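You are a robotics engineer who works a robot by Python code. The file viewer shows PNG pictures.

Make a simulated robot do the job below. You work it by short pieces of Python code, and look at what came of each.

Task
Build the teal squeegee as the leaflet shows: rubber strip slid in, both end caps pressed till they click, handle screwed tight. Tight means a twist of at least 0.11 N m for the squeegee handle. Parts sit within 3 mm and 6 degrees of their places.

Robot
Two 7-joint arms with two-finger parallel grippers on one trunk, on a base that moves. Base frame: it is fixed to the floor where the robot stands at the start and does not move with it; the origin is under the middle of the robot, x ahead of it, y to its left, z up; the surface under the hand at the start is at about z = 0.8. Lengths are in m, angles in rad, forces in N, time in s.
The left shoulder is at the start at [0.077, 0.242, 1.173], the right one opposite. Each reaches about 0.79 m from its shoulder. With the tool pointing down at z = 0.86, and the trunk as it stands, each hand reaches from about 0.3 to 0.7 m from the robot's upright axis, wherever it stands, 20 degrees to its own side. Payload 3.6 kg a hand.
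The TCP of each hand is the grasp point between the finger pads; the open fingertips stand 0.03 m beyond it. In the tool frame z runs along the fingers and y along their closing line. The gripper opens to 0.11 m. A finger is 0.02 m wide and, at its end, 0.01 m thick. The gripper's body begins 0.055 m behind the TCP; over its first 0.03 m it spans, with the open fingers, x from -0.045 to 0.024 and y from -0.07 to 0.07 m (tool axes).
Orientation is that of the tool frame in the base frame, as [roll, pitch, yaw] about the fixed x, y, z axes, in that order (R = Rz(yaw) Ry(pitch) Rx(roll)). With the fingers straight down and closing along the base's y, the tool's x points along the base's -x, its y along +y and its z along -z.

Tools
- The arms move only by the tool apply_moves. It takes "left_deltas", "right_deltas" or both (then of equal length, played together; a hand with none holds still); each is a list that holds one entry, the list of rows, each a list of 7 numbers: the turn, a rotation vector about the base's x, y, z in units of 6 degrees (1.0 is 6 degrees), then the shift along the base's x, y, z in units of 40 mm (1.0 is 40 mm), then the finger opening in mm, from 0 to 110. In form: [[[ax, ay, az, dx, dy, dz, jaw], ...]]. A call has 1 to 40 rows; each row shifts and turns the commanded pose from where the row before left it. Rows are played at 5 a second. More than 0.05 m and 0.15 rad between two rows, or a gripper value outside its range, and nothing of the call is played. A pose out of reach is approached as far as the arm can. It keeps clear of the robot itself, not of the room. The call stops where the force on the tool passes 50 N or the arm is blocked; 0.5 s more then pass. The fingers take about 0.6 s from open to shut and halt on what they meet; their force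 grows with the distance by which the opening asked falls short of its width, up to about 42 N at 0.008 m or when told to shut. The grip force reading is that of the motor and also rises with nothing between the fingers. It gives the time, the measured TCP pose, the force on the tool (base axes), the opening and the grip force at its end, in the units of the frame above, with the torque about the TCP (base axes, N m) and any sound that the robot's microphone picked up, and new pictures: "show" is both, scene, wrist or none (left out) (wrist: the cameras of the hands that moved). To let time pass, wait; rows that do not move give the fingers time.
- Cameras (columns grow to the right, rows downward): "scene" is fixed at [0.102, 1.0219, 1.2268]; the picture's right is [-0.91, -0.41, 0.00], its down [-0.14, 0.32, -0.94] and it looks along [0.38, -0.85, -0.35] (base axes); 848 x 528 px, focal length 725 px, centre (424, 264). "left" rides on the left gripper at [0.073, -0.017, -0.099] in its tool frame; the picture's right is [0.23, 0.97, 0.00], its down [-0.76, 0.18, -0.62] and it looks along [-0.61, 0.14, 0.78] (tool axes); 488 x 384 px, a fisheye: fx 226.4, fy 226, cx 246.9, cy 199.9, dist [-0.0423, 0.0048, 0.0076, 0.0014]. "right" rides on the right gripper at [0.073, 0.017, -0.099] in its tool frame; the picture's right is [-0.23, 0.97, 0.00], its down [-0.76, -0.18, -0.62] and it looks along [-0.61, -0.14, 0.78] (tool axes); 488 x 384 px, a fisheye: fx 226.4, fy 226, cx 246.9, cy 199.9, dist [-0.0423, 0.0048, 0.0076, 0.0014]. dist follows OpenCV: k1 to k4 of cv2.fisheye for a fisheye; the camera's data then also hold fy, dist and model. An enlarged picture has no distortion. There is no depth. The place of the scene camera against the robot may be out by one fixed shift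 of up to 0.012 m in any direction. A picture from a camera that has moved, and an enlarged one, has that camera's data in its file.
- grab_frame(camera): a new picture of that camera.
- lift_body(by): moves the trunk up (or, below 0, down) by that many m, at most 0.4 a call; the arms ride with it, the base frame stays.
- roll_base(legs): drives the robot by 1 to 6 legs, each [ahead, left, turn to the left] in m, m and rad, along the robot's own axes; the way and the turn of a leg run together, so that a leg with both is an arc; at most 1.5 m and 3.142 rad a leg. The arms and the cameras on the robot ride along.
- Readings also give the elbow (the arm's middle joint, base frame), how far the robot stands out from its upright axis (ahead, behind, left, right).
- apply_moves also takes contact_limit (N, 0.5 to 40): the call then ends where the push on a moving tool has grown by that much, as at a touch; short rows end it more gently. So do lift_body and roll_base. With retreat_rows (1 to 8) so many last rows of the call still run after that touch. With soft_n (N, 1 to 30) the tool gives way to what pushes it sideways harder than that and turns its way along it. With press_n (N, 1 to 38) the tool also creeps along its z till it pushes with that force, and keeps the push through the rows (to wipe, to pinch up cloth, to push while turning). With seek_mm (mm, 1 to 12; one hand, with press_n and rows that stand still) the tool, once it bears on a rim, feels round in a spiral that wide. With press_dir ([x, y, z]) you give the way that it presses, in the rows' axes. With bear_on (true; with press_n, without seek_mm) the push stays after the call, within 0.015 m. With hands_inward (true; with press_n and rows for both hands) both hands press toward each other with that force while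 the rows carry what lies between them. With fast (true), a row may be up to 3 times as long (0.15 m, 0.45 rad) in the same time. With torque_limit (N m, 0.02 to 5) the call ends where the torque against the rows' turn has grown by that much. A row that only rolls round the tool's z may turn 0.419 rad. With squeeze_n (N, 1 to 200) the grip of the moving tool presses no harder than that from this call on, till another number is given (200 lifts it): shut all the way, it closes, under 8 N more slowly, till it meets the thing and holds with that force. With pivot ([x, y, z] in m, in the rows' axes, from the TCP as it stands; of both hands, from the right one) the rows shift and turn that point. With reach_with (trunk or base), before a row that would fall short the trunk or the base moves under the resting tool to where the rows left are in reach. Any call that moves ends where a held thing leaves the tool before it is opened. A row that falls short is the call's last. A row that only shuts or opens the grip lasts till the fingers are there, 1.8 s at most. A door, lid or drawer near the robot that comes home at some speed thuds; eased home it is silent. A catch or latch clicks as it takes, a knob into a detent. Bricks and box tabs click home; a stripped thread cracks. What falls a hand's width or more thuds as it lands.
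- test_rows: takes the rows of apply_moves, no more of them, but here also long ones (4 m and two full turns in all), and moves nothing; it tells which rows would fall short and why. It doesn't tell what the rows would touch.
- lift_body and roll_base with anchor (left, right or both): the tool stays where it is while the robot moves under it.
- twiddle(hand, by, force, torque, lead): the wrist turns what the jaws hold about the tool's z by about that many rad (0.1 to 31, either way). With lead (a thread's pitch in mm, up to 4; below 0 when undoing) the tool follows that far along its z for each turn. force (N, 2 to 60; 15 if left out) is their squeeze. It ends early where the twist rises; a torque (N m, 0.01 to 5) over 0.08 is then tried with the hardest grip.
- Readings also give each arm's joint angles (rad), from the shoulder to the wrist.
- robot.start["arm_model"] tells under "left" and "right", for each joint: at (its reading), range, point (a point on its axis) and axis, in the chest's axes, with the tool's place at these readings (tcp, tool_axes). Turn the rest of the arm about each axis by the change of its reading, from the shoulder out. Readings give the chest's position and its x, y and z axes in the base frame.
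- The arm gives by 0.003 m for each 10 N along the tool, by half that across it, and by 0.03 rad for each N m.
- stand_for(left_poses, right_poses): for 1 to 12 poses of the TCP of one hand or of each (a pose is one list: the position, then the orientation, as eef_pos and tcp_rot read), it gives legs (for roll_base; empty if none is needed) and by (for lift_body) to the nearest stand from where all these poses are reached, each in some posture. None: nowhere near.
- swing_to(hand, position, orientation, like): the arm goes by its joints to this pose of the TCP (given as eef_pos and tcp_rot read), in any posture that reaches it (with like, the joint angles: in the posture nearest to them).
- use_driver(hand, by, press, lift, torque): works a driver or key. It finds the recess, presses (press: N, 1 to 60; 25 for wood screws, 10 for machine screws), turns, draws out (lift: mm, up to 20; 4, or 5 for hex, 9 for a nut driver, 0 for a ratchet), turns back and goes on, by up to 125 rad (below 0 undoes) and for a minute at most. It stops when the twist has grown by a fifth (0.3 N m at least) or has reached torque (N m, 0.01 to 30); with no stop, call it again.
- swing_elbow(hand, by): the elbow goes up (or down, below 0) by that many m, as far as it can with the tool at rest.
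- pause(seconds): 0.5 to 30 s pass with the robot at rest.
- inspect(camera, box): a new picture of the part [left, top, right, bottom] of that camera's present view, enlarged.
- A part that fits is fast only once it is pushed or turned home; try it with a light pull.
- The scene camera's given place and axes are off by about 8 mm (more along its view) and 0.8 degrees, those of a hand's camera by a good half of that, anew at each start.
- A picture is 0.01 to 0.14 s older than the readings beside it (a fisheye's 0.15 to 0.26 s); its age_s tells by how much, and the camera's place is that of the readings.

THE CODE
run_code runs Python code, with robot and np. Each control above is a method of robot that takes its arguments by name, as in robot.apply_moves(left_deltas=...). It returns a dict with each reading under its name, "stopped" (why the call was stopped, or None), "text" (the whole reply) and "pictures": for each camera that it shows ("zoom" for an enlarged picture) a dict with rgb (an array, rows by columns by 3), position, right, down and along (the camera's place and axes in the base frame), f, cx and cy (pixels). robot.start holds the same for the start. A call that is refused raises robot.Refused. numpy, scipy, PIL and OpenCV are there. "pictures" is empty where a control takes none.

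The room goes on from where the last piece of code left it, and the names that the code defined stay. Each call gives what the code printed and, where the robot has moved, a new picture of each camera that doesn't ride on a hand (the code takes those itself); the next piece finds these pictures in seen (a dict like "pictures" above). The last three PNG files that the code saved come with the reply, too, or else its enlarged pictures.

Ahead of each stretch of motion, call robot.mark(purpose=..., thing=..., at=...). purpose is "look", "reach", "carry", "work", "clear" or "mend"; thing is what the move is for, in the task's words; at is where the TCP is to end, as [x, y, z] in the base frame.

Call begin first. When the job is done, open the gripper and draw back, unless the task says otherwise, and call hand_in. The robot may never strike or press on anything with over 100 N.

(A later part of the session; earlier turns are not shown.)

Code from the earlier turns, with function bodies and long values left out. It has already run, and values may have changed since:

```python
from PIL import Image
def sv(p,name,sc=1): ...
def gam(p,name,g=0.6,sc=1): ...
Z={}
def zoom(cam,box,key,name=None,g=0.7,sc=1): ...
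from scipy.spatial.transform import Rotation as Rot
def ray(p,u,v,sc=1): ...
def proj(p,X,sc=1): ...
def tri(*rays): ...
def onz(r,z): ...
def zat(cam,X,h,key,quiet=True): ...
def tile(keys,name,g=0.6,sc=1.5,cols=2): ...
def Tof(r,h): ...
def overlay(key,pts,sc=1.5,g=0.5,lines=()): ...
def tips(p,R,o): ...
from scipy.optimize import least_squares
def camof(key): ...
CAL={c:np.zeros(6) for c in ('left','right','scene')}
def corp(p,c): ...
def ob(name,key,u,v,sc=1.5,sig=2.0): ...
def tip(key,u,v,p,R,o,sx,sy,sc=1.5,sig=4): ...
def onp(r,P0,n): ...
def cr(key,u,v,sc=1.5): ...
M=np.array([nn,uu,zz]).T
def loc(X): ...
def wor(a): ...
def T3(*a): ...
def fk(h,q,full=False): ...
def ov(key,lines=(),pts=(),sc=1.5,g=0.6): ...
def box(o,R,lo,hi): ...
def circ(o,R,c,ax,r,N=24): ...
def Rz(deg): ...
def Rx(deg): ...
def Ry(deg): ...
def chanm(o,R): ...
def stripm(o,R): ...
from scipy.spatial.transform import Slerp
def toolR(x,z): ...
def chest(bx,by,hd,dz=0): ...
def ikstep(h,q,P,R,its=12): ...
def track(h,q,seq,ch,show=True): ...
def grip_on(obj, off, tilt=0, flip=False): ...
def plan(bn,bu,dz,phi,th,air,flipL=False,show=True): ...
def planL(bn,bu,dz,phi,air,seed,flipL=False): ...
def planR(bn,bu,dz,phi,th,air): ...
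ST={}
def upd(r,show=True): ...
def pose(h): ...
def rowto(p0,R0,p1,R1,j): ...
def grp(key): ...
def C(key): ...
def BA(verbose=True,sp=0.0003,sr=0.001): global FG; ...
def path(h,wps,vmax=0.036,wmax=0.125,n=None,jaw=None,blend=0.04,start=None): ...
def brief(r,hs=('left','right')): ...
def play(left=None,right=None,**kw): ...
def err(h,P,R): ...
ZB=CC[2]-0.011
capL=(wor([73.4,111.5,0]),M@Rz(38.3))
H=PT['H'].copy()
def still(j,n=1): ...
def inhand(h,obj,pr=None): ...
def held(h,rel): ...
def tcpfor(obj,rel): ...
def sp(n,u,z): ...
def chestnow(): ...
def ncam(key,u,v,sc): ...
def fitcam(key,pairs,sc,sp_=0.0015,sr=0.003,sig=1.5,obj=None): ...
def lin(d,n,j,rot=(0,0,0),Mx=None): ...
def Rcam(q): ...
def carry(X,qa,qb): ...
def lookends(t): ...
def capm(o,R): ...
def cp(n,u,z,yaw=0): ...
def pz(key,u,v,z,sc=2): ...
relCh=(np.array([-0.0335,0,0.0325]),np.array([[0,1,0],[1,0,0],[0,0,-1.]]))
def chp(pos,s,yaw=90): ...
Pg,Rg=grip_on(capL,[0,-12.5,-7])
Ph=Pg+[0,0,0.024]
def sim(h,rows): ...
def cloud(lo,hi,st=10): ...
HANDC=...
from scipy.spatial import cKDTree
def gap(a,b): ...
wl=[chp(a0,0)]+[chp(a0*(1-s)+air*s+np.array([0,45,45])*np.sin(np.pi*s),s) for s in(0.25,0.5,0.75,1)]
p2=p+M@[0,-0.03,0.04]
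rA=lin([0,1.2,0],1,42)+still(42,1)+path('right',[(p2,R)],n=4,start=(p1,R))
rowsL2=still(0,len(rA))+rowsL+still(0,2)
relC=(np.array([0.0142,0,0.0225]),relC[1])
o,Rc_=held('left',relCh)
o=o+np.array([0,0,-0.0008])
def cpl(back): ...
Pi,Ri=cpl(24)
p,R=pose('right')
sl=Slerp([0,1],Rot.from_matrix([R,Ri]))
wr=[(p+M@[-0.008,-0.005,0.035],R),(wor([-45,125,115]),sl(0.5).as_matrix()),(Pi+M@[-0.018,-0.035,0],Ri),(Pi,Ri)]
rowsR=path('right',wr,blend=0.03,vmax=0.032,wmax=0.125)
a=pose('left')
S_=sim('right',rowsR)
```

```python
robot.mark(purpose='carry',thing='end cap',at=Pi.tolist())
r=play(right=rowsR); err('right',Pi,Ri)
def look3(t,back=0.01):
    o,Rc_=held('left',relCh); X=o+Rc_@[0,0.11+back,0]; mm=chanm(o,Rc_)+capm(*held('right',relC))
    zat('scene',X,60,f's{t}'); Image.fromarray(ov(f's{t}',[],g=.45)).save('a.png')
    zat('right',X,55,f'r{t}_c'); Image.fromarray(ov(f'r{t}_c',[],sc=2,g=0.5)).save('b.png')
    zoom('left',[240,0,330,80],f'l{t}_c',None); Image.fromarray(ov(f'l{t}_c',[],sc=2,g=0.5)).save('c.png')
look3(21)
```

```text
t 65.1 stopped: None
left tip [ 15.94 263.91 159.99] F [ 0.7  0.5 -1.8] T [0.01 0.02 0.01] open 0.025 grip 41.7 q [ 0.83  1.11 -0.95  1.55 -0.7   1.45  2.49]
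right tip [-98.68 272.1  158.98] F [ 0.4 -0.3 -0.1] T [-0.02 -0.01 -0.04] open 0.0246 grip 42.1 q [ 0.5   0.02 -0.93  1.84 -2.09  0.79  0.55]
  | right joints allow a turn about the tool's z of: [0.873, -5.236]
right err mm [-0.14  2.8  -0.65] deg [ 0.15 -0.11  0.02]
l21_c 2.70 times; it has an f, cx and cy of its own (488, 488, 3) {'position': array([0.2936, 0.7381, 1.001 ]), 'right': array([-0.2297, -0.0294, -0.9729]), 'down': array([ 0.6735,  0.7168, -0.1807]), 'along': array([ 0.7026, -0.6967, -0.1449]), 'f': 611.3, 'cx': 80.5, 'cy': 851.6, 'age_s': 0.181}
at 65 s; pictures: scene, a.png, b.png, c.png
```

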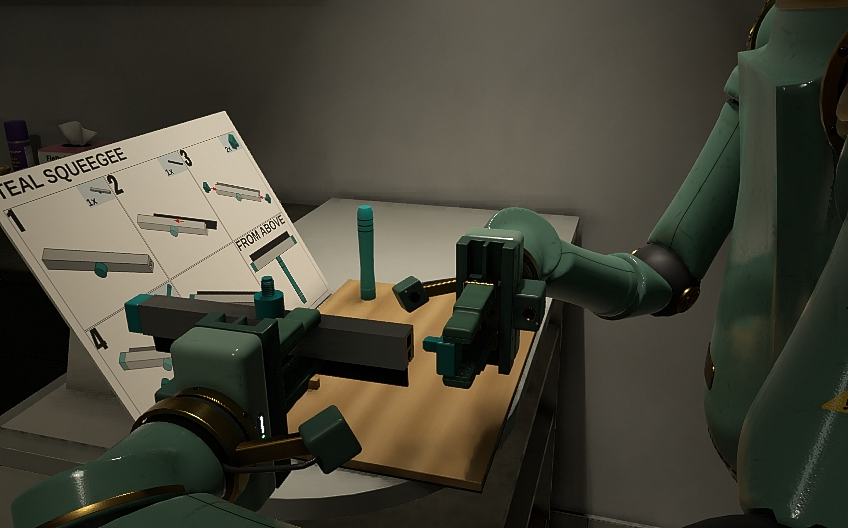

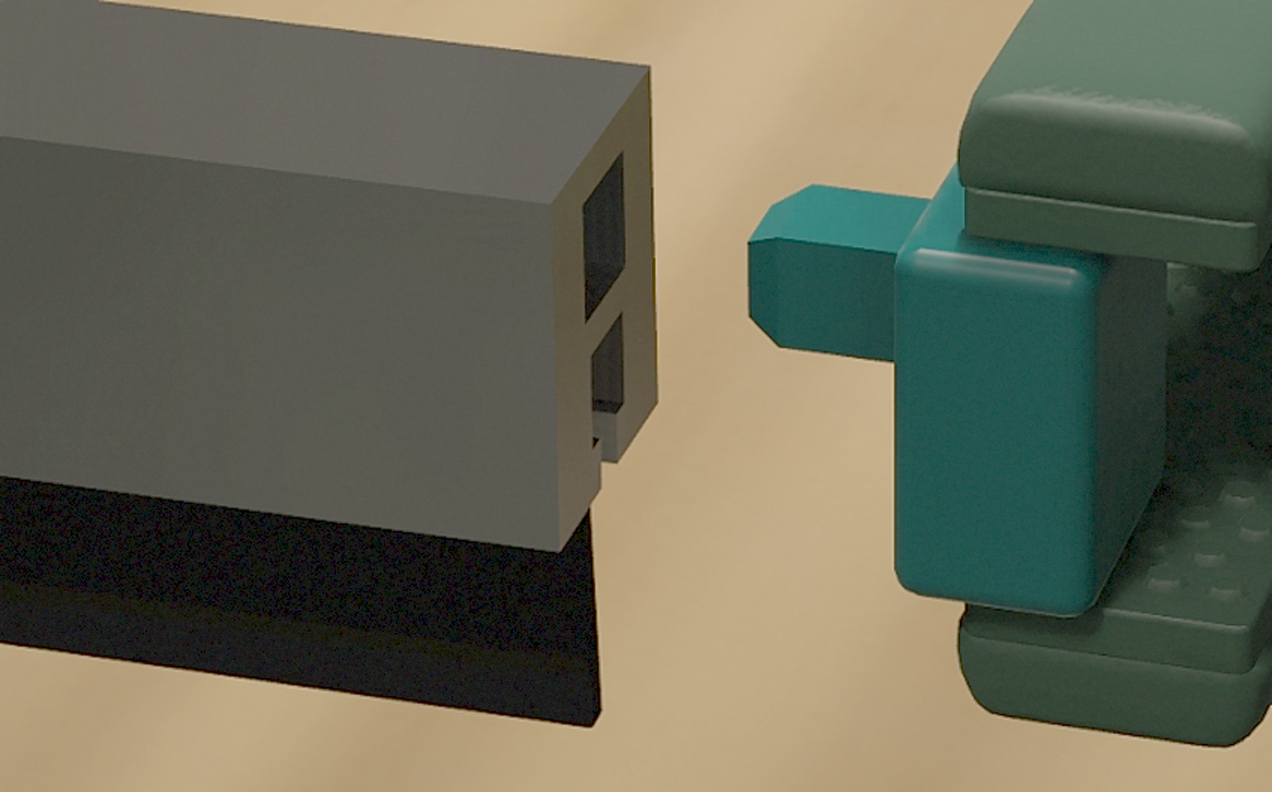

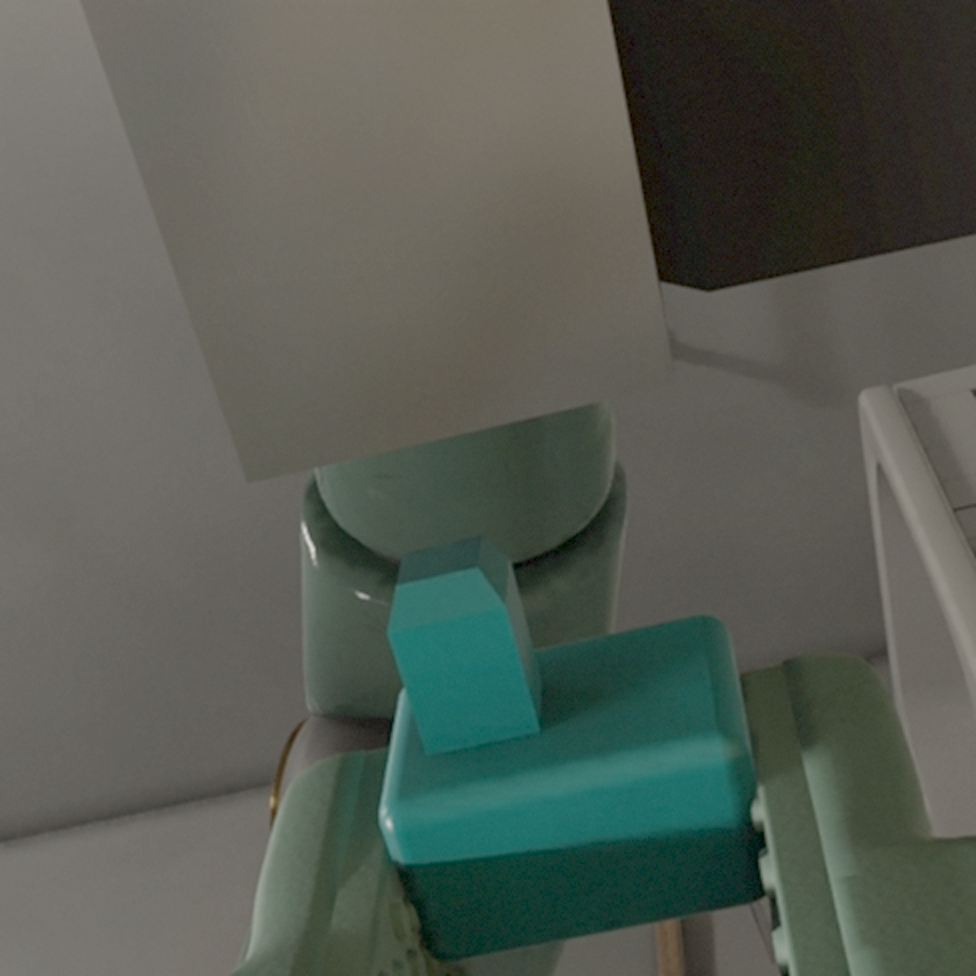

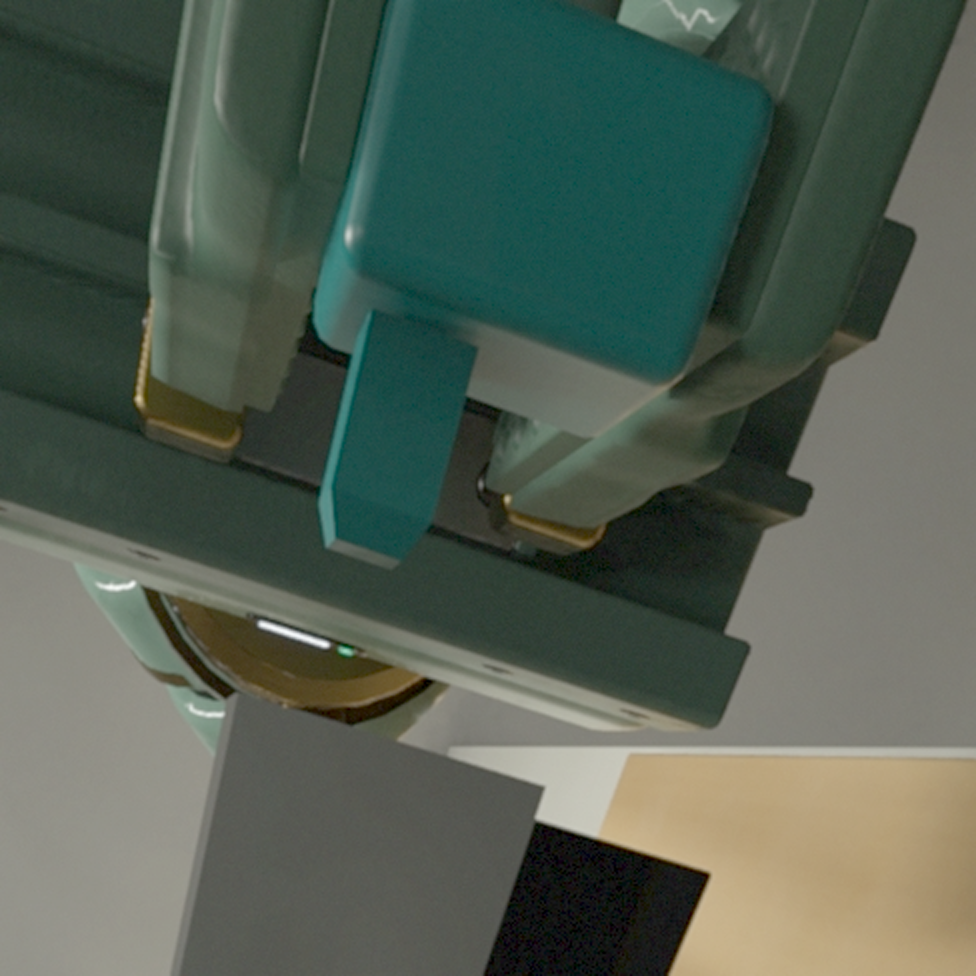

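```python
chA=held('left',relCh)
def fitq(key,pairs,sc,obj,sp_=0.0015,sr=0.003,sig=1.5):
    o,Rm=obj
    def f(x):
        q=corp(Z[key],CAL[camof(key)]+x)
        return np.r_[np.concatenate([(proj(q,o+Rm@np.array(X)/1000,sc)-uv)/sig for X,uv in pairs]),x[:3]/sp_,x[3:]/sr]
    s=least_squares(f,np.zeros(6),x_scale=0.001); print(key,s.x,np.round(s.fun[:-6]*sig,1)); return corp(Z[key],CAL[camof(key)]+s.x)
qs=fitq('s21',[((-13,110,11),(551,205)),((-13,110,-11),(651,66)),((13,110,11),(559,552)),((13,110,-11),(658,403)),((-9.65,110,4.4),(583,204)),((-9.65,110,-4.4),(623,150)),((-0.85,110,4.4),(586,323)),((-0.85,110,-4.4),(625,265))],1.5,chA)
ql=fitq('l21_c',[((-13,110,11),(236,695)),((13,110,11),(545,787))],2,chA,0.001,0.002)
qr=fitq('r21_c',[((-13,110,-11),(247,482)),((13,110,-11),(679.8,385))],2,chA,0.002)
def fitobj(obj0,views,sr=0.02):
    def ob_(x): return obj0[0]+obj0[1]@x[:3],obj0[1]@Rot.from_rotvec(x[3:]).as_matrix()
    def f(x):
        o,R=ob_(x)
        return np.r_[np.concatenate([(proj(q,o+R@np.array(X)/1000,sc)-uv)/1.5 for q,sc,prs in views for X,uv in prs]),x[3:]/sr]
    s=least_squares(f,np.zeros(6),x_scale=0.001); print(np.round(s.fun[:-3]*1.5,1)); return ob_(s.x)
vs=(qs,1.5,[((-8,12,-2.75),(748,242)),((-2.5,12,-2.75),(749,315)),((-8,12,2.75),(772,205)),((-9.3,9.4,-4.05),(777,237)),((-9.3,9.4,4.05),(812,184)),((-1.2,9.4,-4.05),(780,347))])
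vl=(ql,2,[((-9.3,0,-4.05),(373,311)),((-1.2,0,-4.05),(477,347)),((-8,12,-2.75),(337,540)),((-2.5,12,-2.75),(404,561)),((-9.3,9.4,-4.05),(332,487)),((-1.2,9.4,-4.05),(432,520))])
vr=(qr,2,[((-8,12,2.75),(396,586)),((-2.5,12,2.75),(478,568)),((-8,12,-2.75),(403,554)),((-2.5,12,-2.75),(482,536)),((-9.3,9.4,4.05),(388,630)),((-1.2,9.4,4.05),(505,606)),((-9.3,0,4.05),(426,755)),((-1.2,0,4.05),(540,731))])
for vv in([vs,vl,vr],[vs,vl],[vl,vr],[vs,vr]):
    c=fitobj(held('right',relC),vv)
    print('cap in channel',chA[1].T@(c[0]-chA[0])*1000,'tip',chA[1].T@(c[0]+c[1]@[-0.00525,0.012,0]-chA[0])*1000,np.degrees(Rot.from_matrix(chA[1].T@c[1]@Rx(180)).as_rotvec()))
```

```text
s21 [-0.     -0.0003 -0.0004  0.0009  0.0001  0.0009] [ 0.  -1.4  0.7 -1.4 -0.1 -0.1 -0.4 -0.5 -0.   2.   0.1 -0.2 -0.6  0.6  0.3  1. ]
l21_c [-0.0002 -0.0004  0.0002  0.0001 -0.0007  0.0005] [ 0.6 -1.  -0.7  1. ]
r21_c [ 0.0018 -0.0014 -0.0023  0.0002  0.002  -0.0041] [ 0.4  2.4 -0.3 -2.4]
[ 0.3  0.6  0.7  0.5 -0.2  0.4  2.8  1.8  2.   0.2  1.7 -0.4 -1.5 -1.6 -0.6  0.6 -2.8  0.1 -4.1  0.9 -1.1  0.3 -1.9  0.9  1.8 -2.5 -0.4 -1.7  3.  -2.5  0.9
 -1.4  0.3  1.7  0.4  0.9  1.2 -0.5 -1.   1.3]
cap in channel [  0.2974 133.0398  -0.1163] tip [ -4.9559 121.0419   0.0122] [-0.1303  1.1033 -0.0217]
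[ 0.1  1.2  0.7  1.4 -0.6  1.4  2.7  2.2  1.5  1.   1.8  0.2 -1.5 -0.9 -0.4  0.6 -2.1  0.8 -3.3  1.2 -0.7  1.  -1.3  1. ]
cap in channel [  0.3307 133.038   -0.1417] tip [ -4.8799 121.0217   0.0032] [-0.3196  0.8525  0.1831]
[-0.9 -1.9 -0.2  0.5 -2.3 -0.4 -3.7  0.5 -0.6 -0.3 -1.5  0.5  1.9 -2.3 -0.3 -1.6  3.6 -1.8  1.4 -0.7  0.4  1.9  0.5  1.1  1.3  0.3 -0.8  2. ]
cap in channel [  0.3352 133.0466  -0.2885] tip [ -4.9327 121.0569  -0.047 ] [-0.6105  1.2382 -0.0979]
[-0.  -0.8  0.2 -0.2  0.   0.4  2.3  0.   2.3  0.2  1.  -1.2  1.3 -2.3 -0.8 -1.8  1.2 -2.5 -0.8 -1.6  0.1  1.9  0.2  0.7  0.5 -0.7 -1.6  0.5]
cap in channel [  0.167  133.0847   0.1693] tip [ -5.0487 121.0698   0.1364] [0.2363 0.182  0.164 ]
at 65 s; pictures: none, as the robot has not moved
```

```python
robot.mark(purpose='work',thing='end cap',at=cpl(0)[0].tolist())
r=play(right=lin([-0.3,-8,0],2,0,Mx=chA[1])+lin([0,-14,0],7,0,Mx=chA[1]),contact_limit=6)
look3(22,0)
```

```text
t 67.4 stopped: None
left tip [ 15.94 263.91 159.99] F [ 0.7  0.3 -2.2] T [0.06 0.08 0.  ] open 0.025 grip 41.6 q [ 0.83  1.11 -0.95  1.55 -0.7   1.45  2.49]
right tip [-76.39 270.57 161.18] F [ 0.1 -0.4 -0.6] T [-0.   -0.02  0.03] open 0.0246 grip 41.8 q [ 0.55  0.01 -0.9   1.77 -2.02  0.8   0.49]
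  | right joints allow a turn about the tool's z of: [1.222, -3.665]
l22_c 2.70 times; it has an f, cx and cy of its own (488, 488, 3) {'position': array([0.2935, 0.738 , 1.001 ]), 'right': array([-0.2294, -0.0295, -0.9729]), 'down': array([ 0.6732,  0.7171, -0.1804]), 'along': array([ 0.703 , -0.6963, -0.1447]), 'f': 611.3, 'cx': 80.5, 'cy': 851.6, 'age_s': 0.186}
at 67 s; pictures: scene, a.png, b.png, c.png
```

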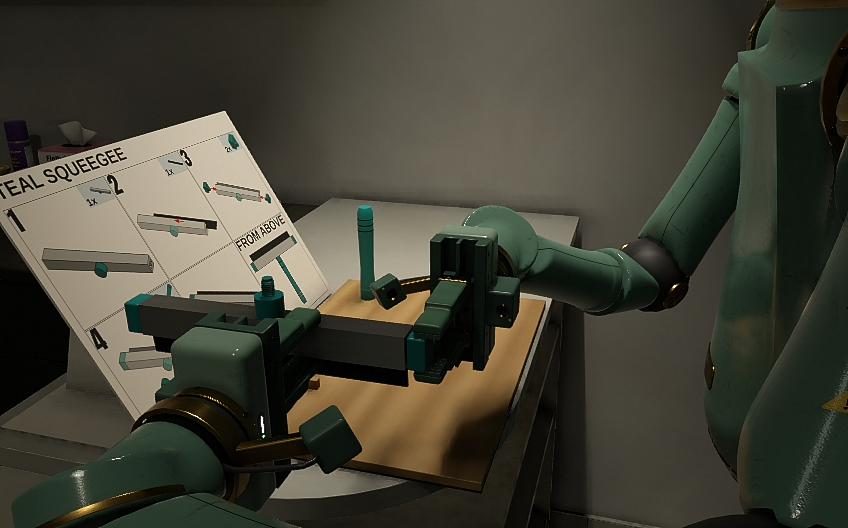

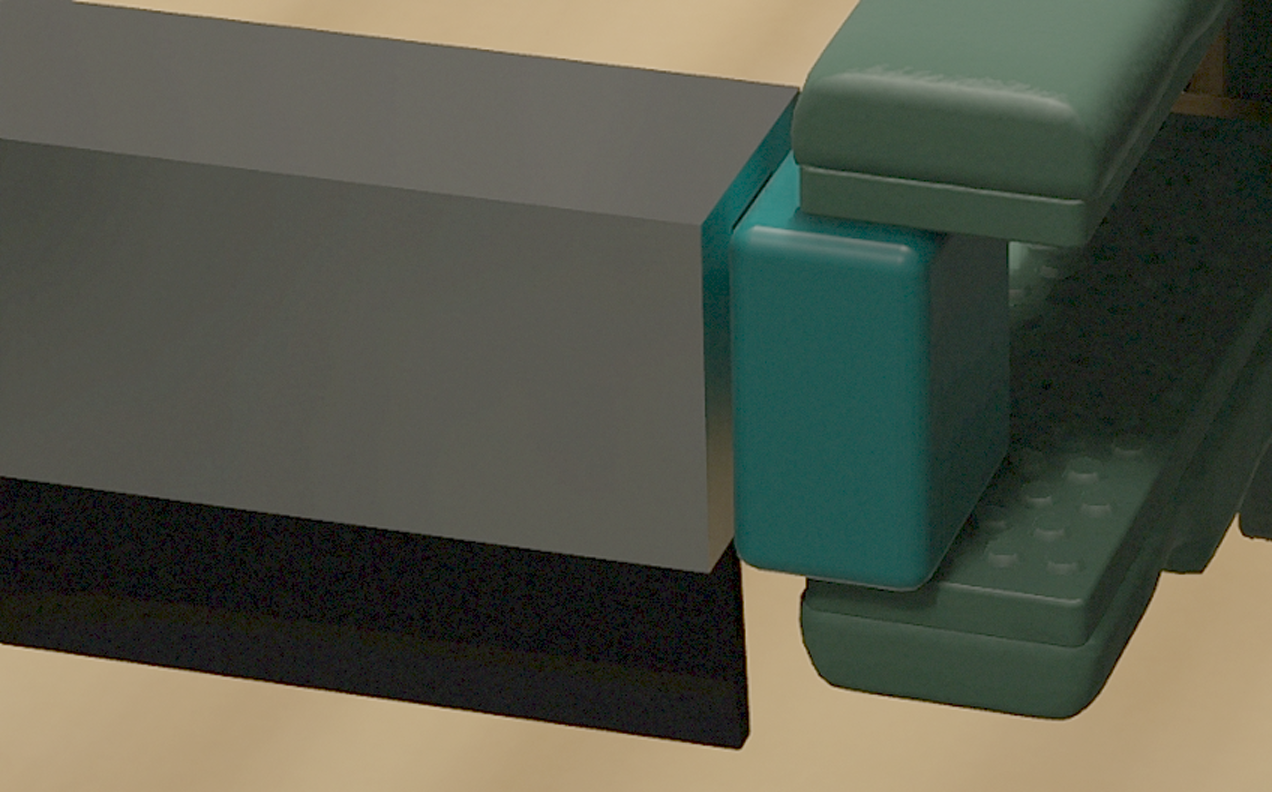

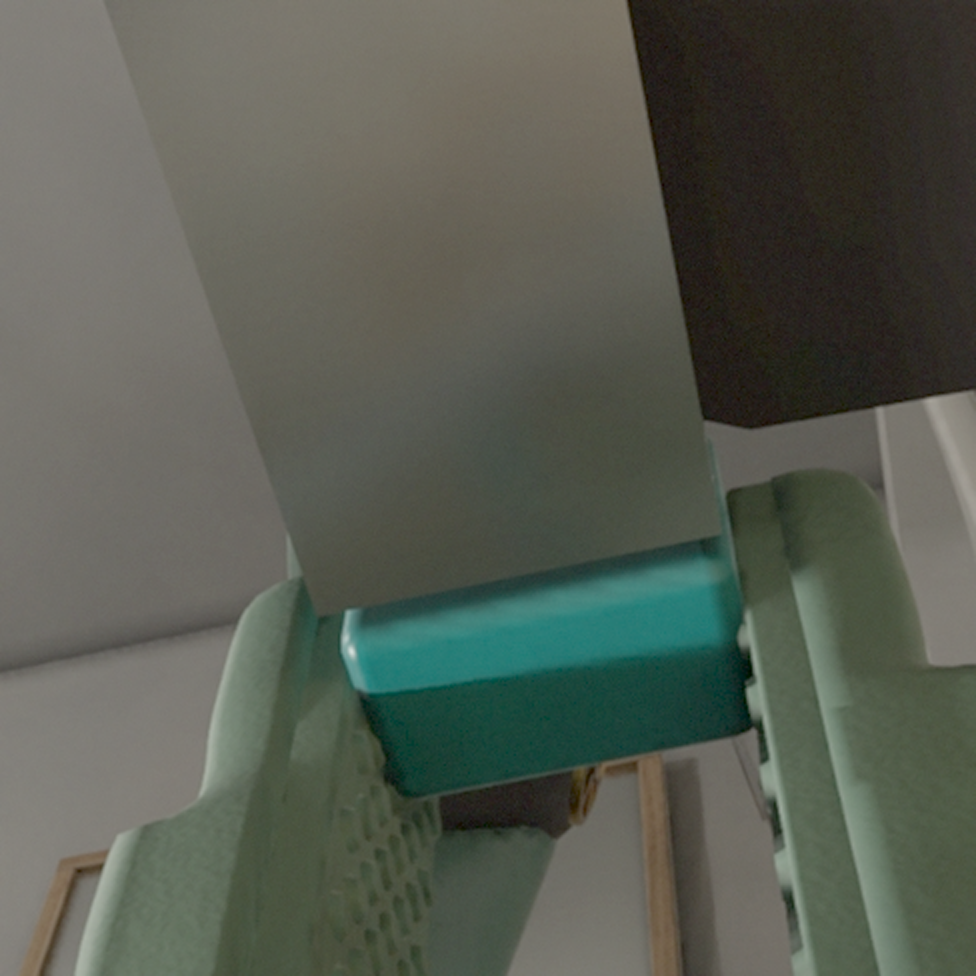

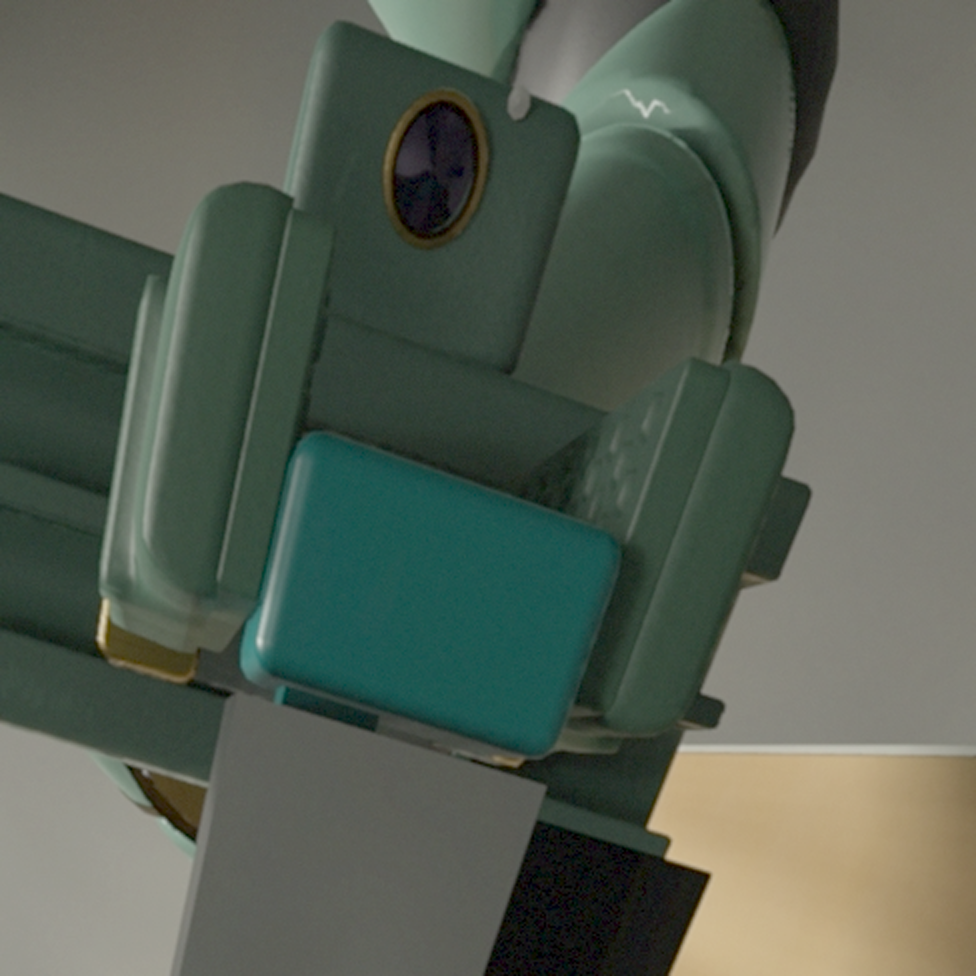

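```python
r=play(right=lin([0,-7.5,0],7,0,Mx=chA[1]),contact_limit=22)
look3(23,0)
```

```text
t 69.1 stopped: None
left tip [ 18.82 265.38 160.37] F [ 9.4  0.3 -1.4] T [0.09 0.02 0.19] open 0.025 grip 41.8 q [ 0.83  1.11 -0.95  1.55 -0.69  1.44  2.49]
right tip [-72.92 270.18 159.74] F [-8.6  0.4  0.7] T [ 0.04 -0.09  0.31] open 0.0246 grip 41.4 q [ 0.56  0.   -0.9   1.75 -1.98  0.81  0.46]
  | right joints allow a turn about the tool's z of: [1.222, -3.665]
  | heard: snap
l23_c 2.70 times; it has an f, cx and cy of its own (488, 488, 3) {'position': array([0.2949, 0.7378, 1.0006]), 'right': array([-0.2262, -0.0281, -0.9737]), 'down': array([ 0.6691,  0.722 , -0.1763]), 'along': array([ 0.708 , -0.6913, -0.1445]), 'f': 611.3, 'cx': 80.5, 'cy': 851.6, 'age_s': 0.19}
at 69 s; pictures: scene, a.png, b.png, c.png
```

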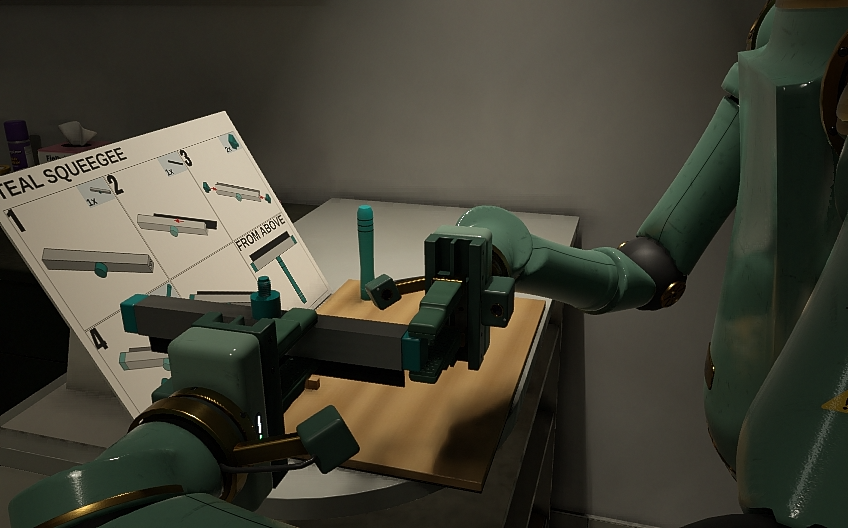

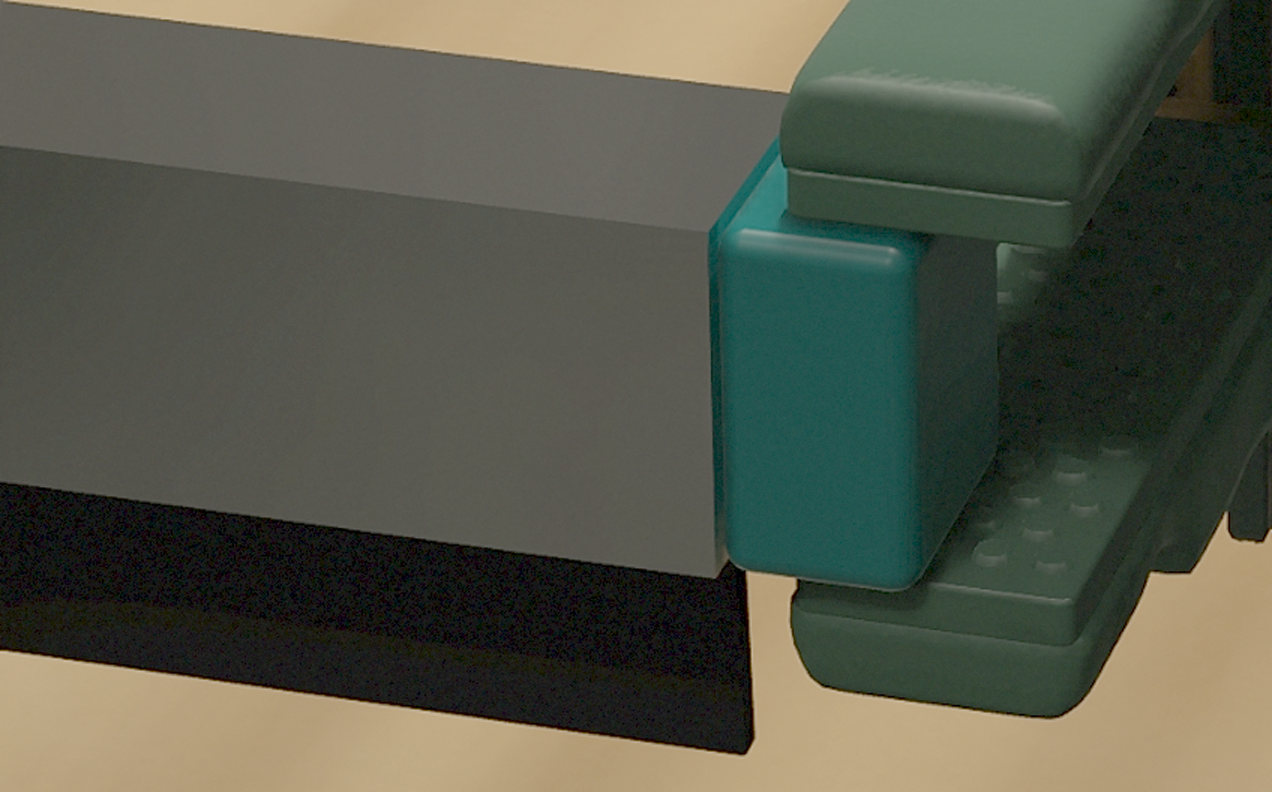

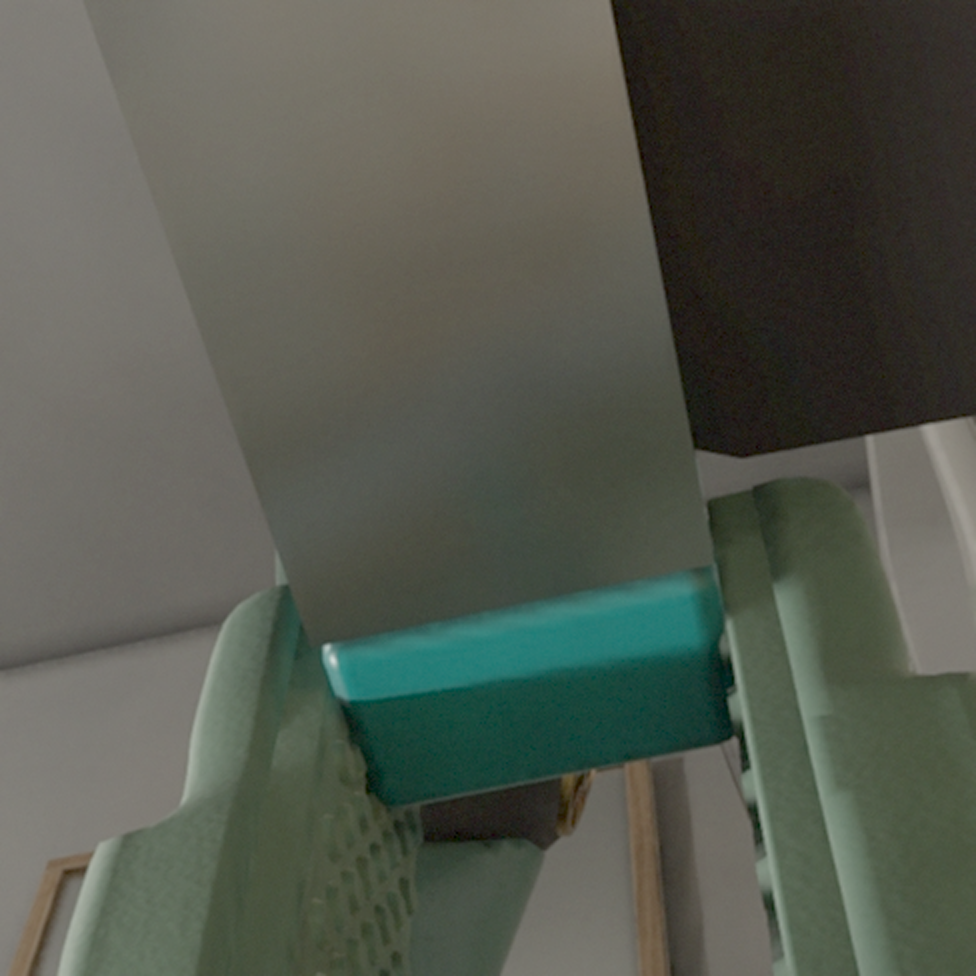

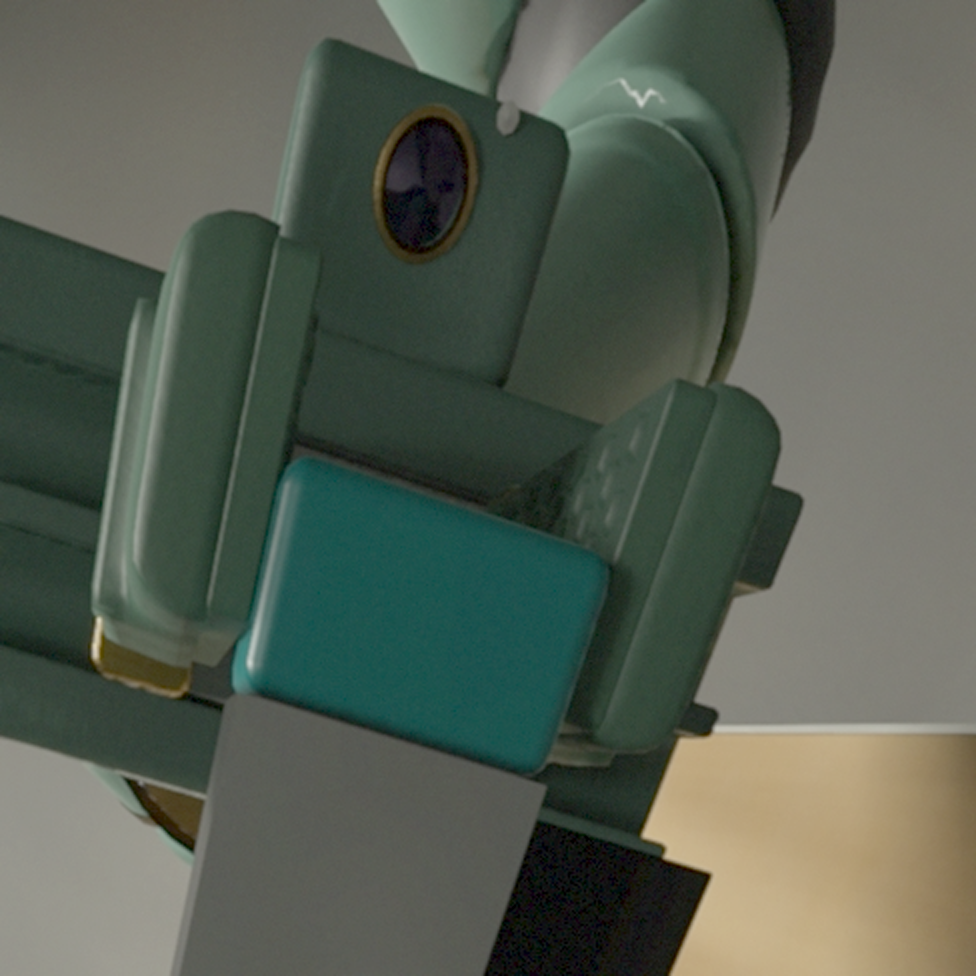

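```python
r=play(right=lin([0,9,0],5,0,Mx=chA[1])+still(0,2))
zoom('left',[240,0,330,80],'l24_c',None); Image.fromarray(ov('l24_c',[],sc=2,g=0.5)).save('c.png')
```

```text
t 70.6 stopped: None
left tip [ 13.29 263.83 158.63] F [-4.4 -1.4 -1.7] T [ 0.06  0.   -0.12] open 0.025 grip 41.7 q [ 0.83  1.11 -0.95  1.55 -0.7   1.45  2.49]
right tip [-77.64 270.96 159.81] F [4.3 1.5 0.1] T [-0.02  0.04 -0.01] open 0.0246 grip 42.1 q [ 0.54  0.01 -0.9   1.78 -2.02  0.8   0.5 ]
  | left_mean force: [-3.85, -0.52, -1.97]
  | right_mean force: [3.69, 1.01, 0.15]
  | right joints allow a turn about the tool's z of: [1.222, -5.236]
l24_c 2.70 times; it has an f, cx and cy of its own (488, 488, 3) {'position': array([0.2929, 0.737 , 1.0002]), 'right': array([-0.2274, -0.0268, -0.9735]), 'down': array([ 0.6794,  0.7118, -0.1783]), 'along': array([ 0.6977, -0.7019, -0.1436]), 'f': 611.3, 'cx': 80.5, 'cy': 851.6, 'age_s': 0.193}
at 71 s; pictures: scene, c.png
```

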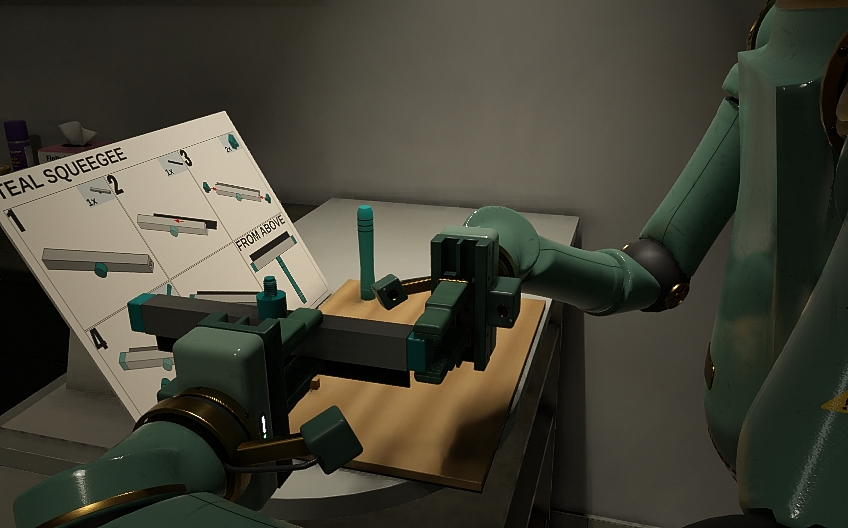

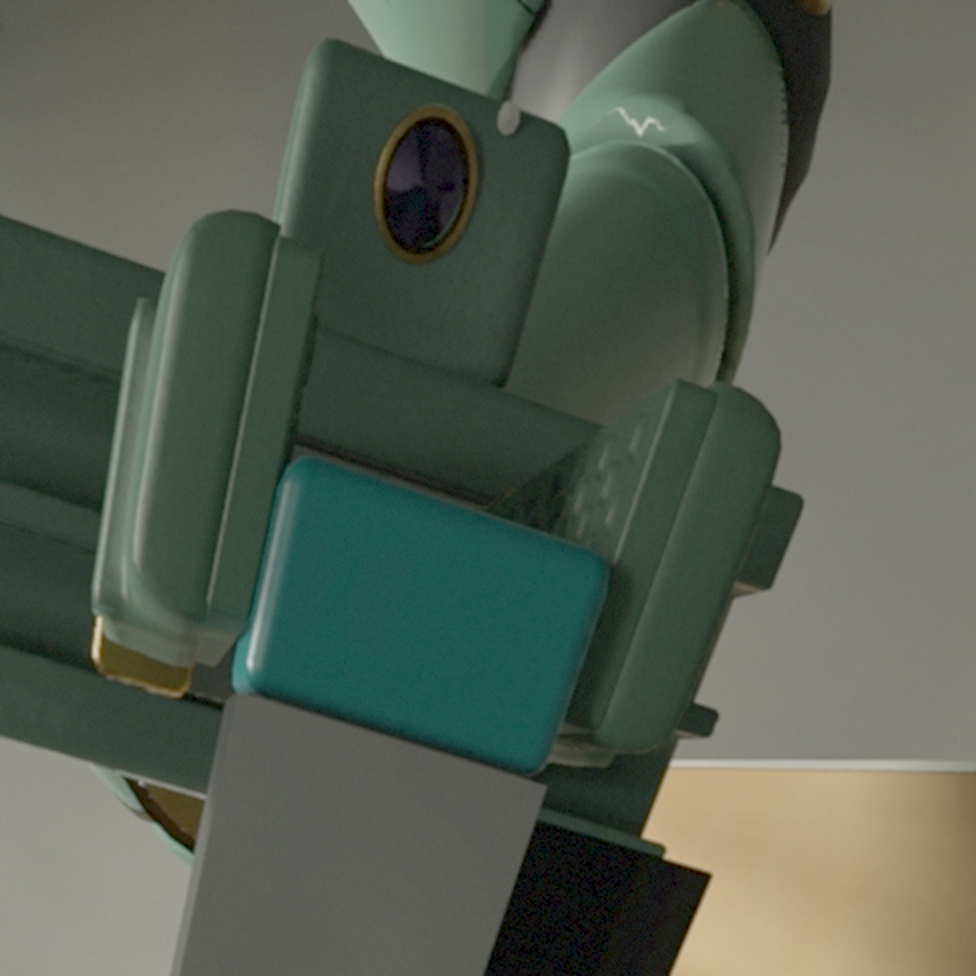

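```python
air2=np.array([25,175,115.])
wl=[chp(air2,1)]
p,R=pose('right')
hR=M@Rz(-20)@toolR([0,1,0],[0,0,-1]); Pg=H+[0,0,-0.015]; Ph=H+[0,0,0.04]
sR=M@Rz(70)@toolR([0,1,0],[0,0,-1]); Ps=wor(air2)+[0,0,0.043+0.12]
p1=p+chA[1]@[0,-0.002,0]
rA=lin([0,-2,0],1,44,Mx=chA[1])+still(44,1)+path('right',[(p1+M@[-0.008,-0.04,0],R)],n=3,start=(p1,R))
for q in rA:q[6]=44
p2=p1+M@[-0.008,-0.04,0]
sl=Slerp([0,1],Rot.from_matrix([R,hR]))
wr=[(wor([-10,20,205]),sl(0.55).as_matrix()),(Ph+[0,0,0.04],hR),(Ph,hR)]
rB=path('right',wr,blend=0.03,start=(p2,R))
for q in rB:q[6]=44
rL=still(0,len(rB)-8)+path('left',wl,n=8)
print(len(rB),[gap(a,b)[:2] for a,b in zip(sim('left',still(0,len(rA))+rL),sim('right',rA+rB))])
HC=H+cloud((-11,-11,-135),(11,11,0))
print([round(cKDTree(b[0]+HANDC['right']@b[1].T).query(HC)[0].min()*1000) for b in sim('right',rA+rB)])
print(robot.test_rows(left_deltas=[still(0,len(rA))+rL+still(0,2)],right_deltas=[rA+rB+[rowto(Ph,hR,Ps,sR,22),[0,0,-48,0,0,0,22]]])['text'])
track('left',ST['left_joint angles'],[('l',*w) for w in wl],chestnow())
track('right',ST['right_joint angles'],[('r',*w) for w in wr]+[('g',Pg,hR),('s',Ps,sR)],chestnow())
```

```text
19 [(69, 3), (69, 3), (71, 5), (78, 13), (84, 23), (85, 28), (89, 41), (97, 61), (108, 80), (122, 99), (137, 118), (154, 137), (172, 157), (192, 178), (214, 202), (241, 229), (265, 252), (285, 271), (304, 288), (324, 301), (338, 306), (343, 302), (336, 290), (329, 282)]
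[247, 247, 241, 231, 226, 215, 194, 171, 160, 159, 168, 176, 168, 163, 152, 129, 111, 104, 73, 50, 48, 40, 22, 10]
every row is in reach
left l          err   0.0 margin 0.51 [ 0.86  1.03 -1.17  1.7  -0.55  1.12  2.46] elbow [-239.  541.  214.]
right r          err   0.0 margin 0.49 [ 1.39  0.56 -1.14  1.81 -1.75  1.6  -0.08] elbow [-102. -340.  268.]
right r          err   0.0 margin 0.76 [ 1.92  0.57 -1.75  1.29 -2.    1.88 -1.13] elbow [ -96. -342.  396.]
right r          err   0.0 margin 0.77 [ 1.87  0.58 -1.79  1.3  -1.96  1.76 -1.07] elbow [ -94. -342.  380.]
right g          err   0.0 margin 0.76 [ 1.77  0.57 -1.81  1.29 -1.97  1.64 -1.01] elbow [ -91. -340.  352.]
right s          err   0.0 margin 0.14 [ 2.13 -0.26 -1.73  1.01 -1.72  1.9  -2.17] elbow [-95. -88. 457.]
at 71 s; pictures: scene
```

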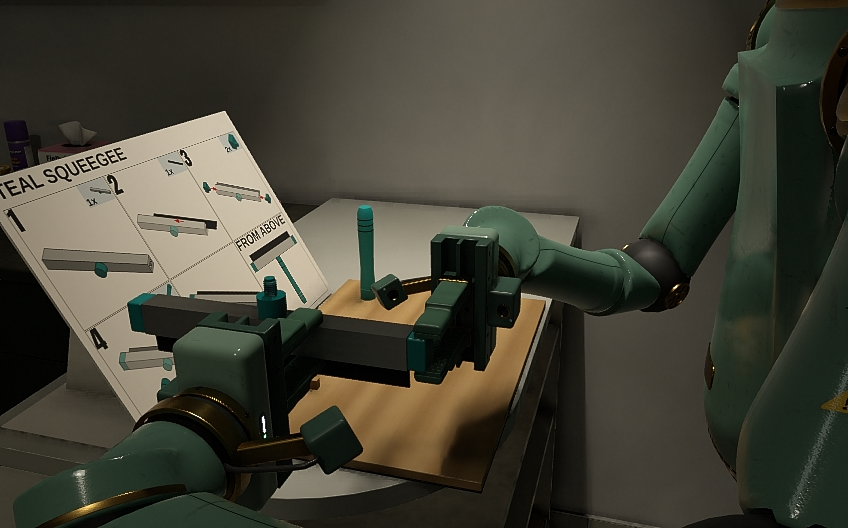

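```python
air2=np.array([35,140,110.]); wl=[chp(air2,1)]
rL=still(0,len(rB)-9)+path('left',wl,n=9)
Ps=wor(air2)+[0,0,0.043+0.12]
print(robot.test_rows(left_deltas=[still(0,len(rA))+rL+still(0,2)],right_deltas=[rA+rB+[rowto(Ph,hR,Ps,sR,22),[0,0,-48,0,0,0,22]]])['text'])
robot.mark(purpose='clear',thing='end cap',at=p2.tolist())
r=play(right=rA)
rB=path('right',wr,blend=0.03); rL=still(0,len(rB)-9)+path('left',wl,n=9)
robot.mark(purpose='reach',thing='squeegee handle',at=Pg.tolist())
r=play(left=rL,right=rB); err('right',Ph,hR); err('left',*wl[0])
def handm(o,R): return circ(o,R,(0,0,0),2,11)+circ(o,R,(0,0,16.5),2,11)+circ(o,R,(0,0,135),2,8)+circ(o,R,(0,0,127.5),2,11)
hand0=(H-[0,0,0.135],M)
p,R=pose('right')
zat('right',H,60,'r25_h'); Image.fromarray(ov('r25_h',handm(*hand0),tips(p,R,0.045),sc=2)).save('a.png')
zat('scene',H,50,'s25'); Image.fromarray(ov('s25',handm(*hand0),tips(p,R,0.045),g=.45)).save('b.png')
o,Rc_=held('left',relCh)
zat('scene',o+[0,0,0.03],60,'s25_st'); Image.fromarray(ov('s25_st',chanm(o,Rc_),g=.45)).save('c.png')
```

```text
every row is in reach
t 71.9 stopped: None
left tip [ 16.09 263.89 159.46] F [ 0.4 -0.5 -1.8] T [ 0.05  0.08 -0.01] open 0.025 grip 41.7 q [ 0.83  1.11 -0.95  1.55 -0.7   1.45  2.49]
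right tip [-83.55 228.88 160.22] F [ 0.2  0.7 -0.5] T [-0.04  0.03  0.02] open 0.0437 grip 0.2 q [ 0.5   0.12 -0.87  1.91 -2.    0.82  0.51]
  | right joints allow a turn about the tool's z of: [1.745, -3.665]
t 76.2 stopped: None
left tip [  1.76 143.73 109.88] F [-0.4 -0.1 -2.3] T [ 0.04  0.06 -0.02] open 0.025 grip 42.0 q [ 0.78  0.9  -1.03  1.67 -0.7   1.08  2.59]
right tip [ 144.12 -179.64  132.2 ] F [-0.7  0.2  0.1] T [-0.02  0.02  0.  ] open 0.0437 grip 0.0 q [ 1.76  0.58 -1.61  1.29 -2.14  1.9  -1.13]
  | left joints allow a turn about the tool's z of: [5.76, -1.396]
  | right joints allow a turn about the tool's z of: [4.363, -1.92]
right err mm [ 0.12 -0.09 -1.68] deg [-0.06  0.67  0.22]
left err mm [ 0.35  1.23 -0.2 ] deg [-0.16 -0.17 -0.16]
at 76 s; pictures: scene, a.png, b.png, c.png
```

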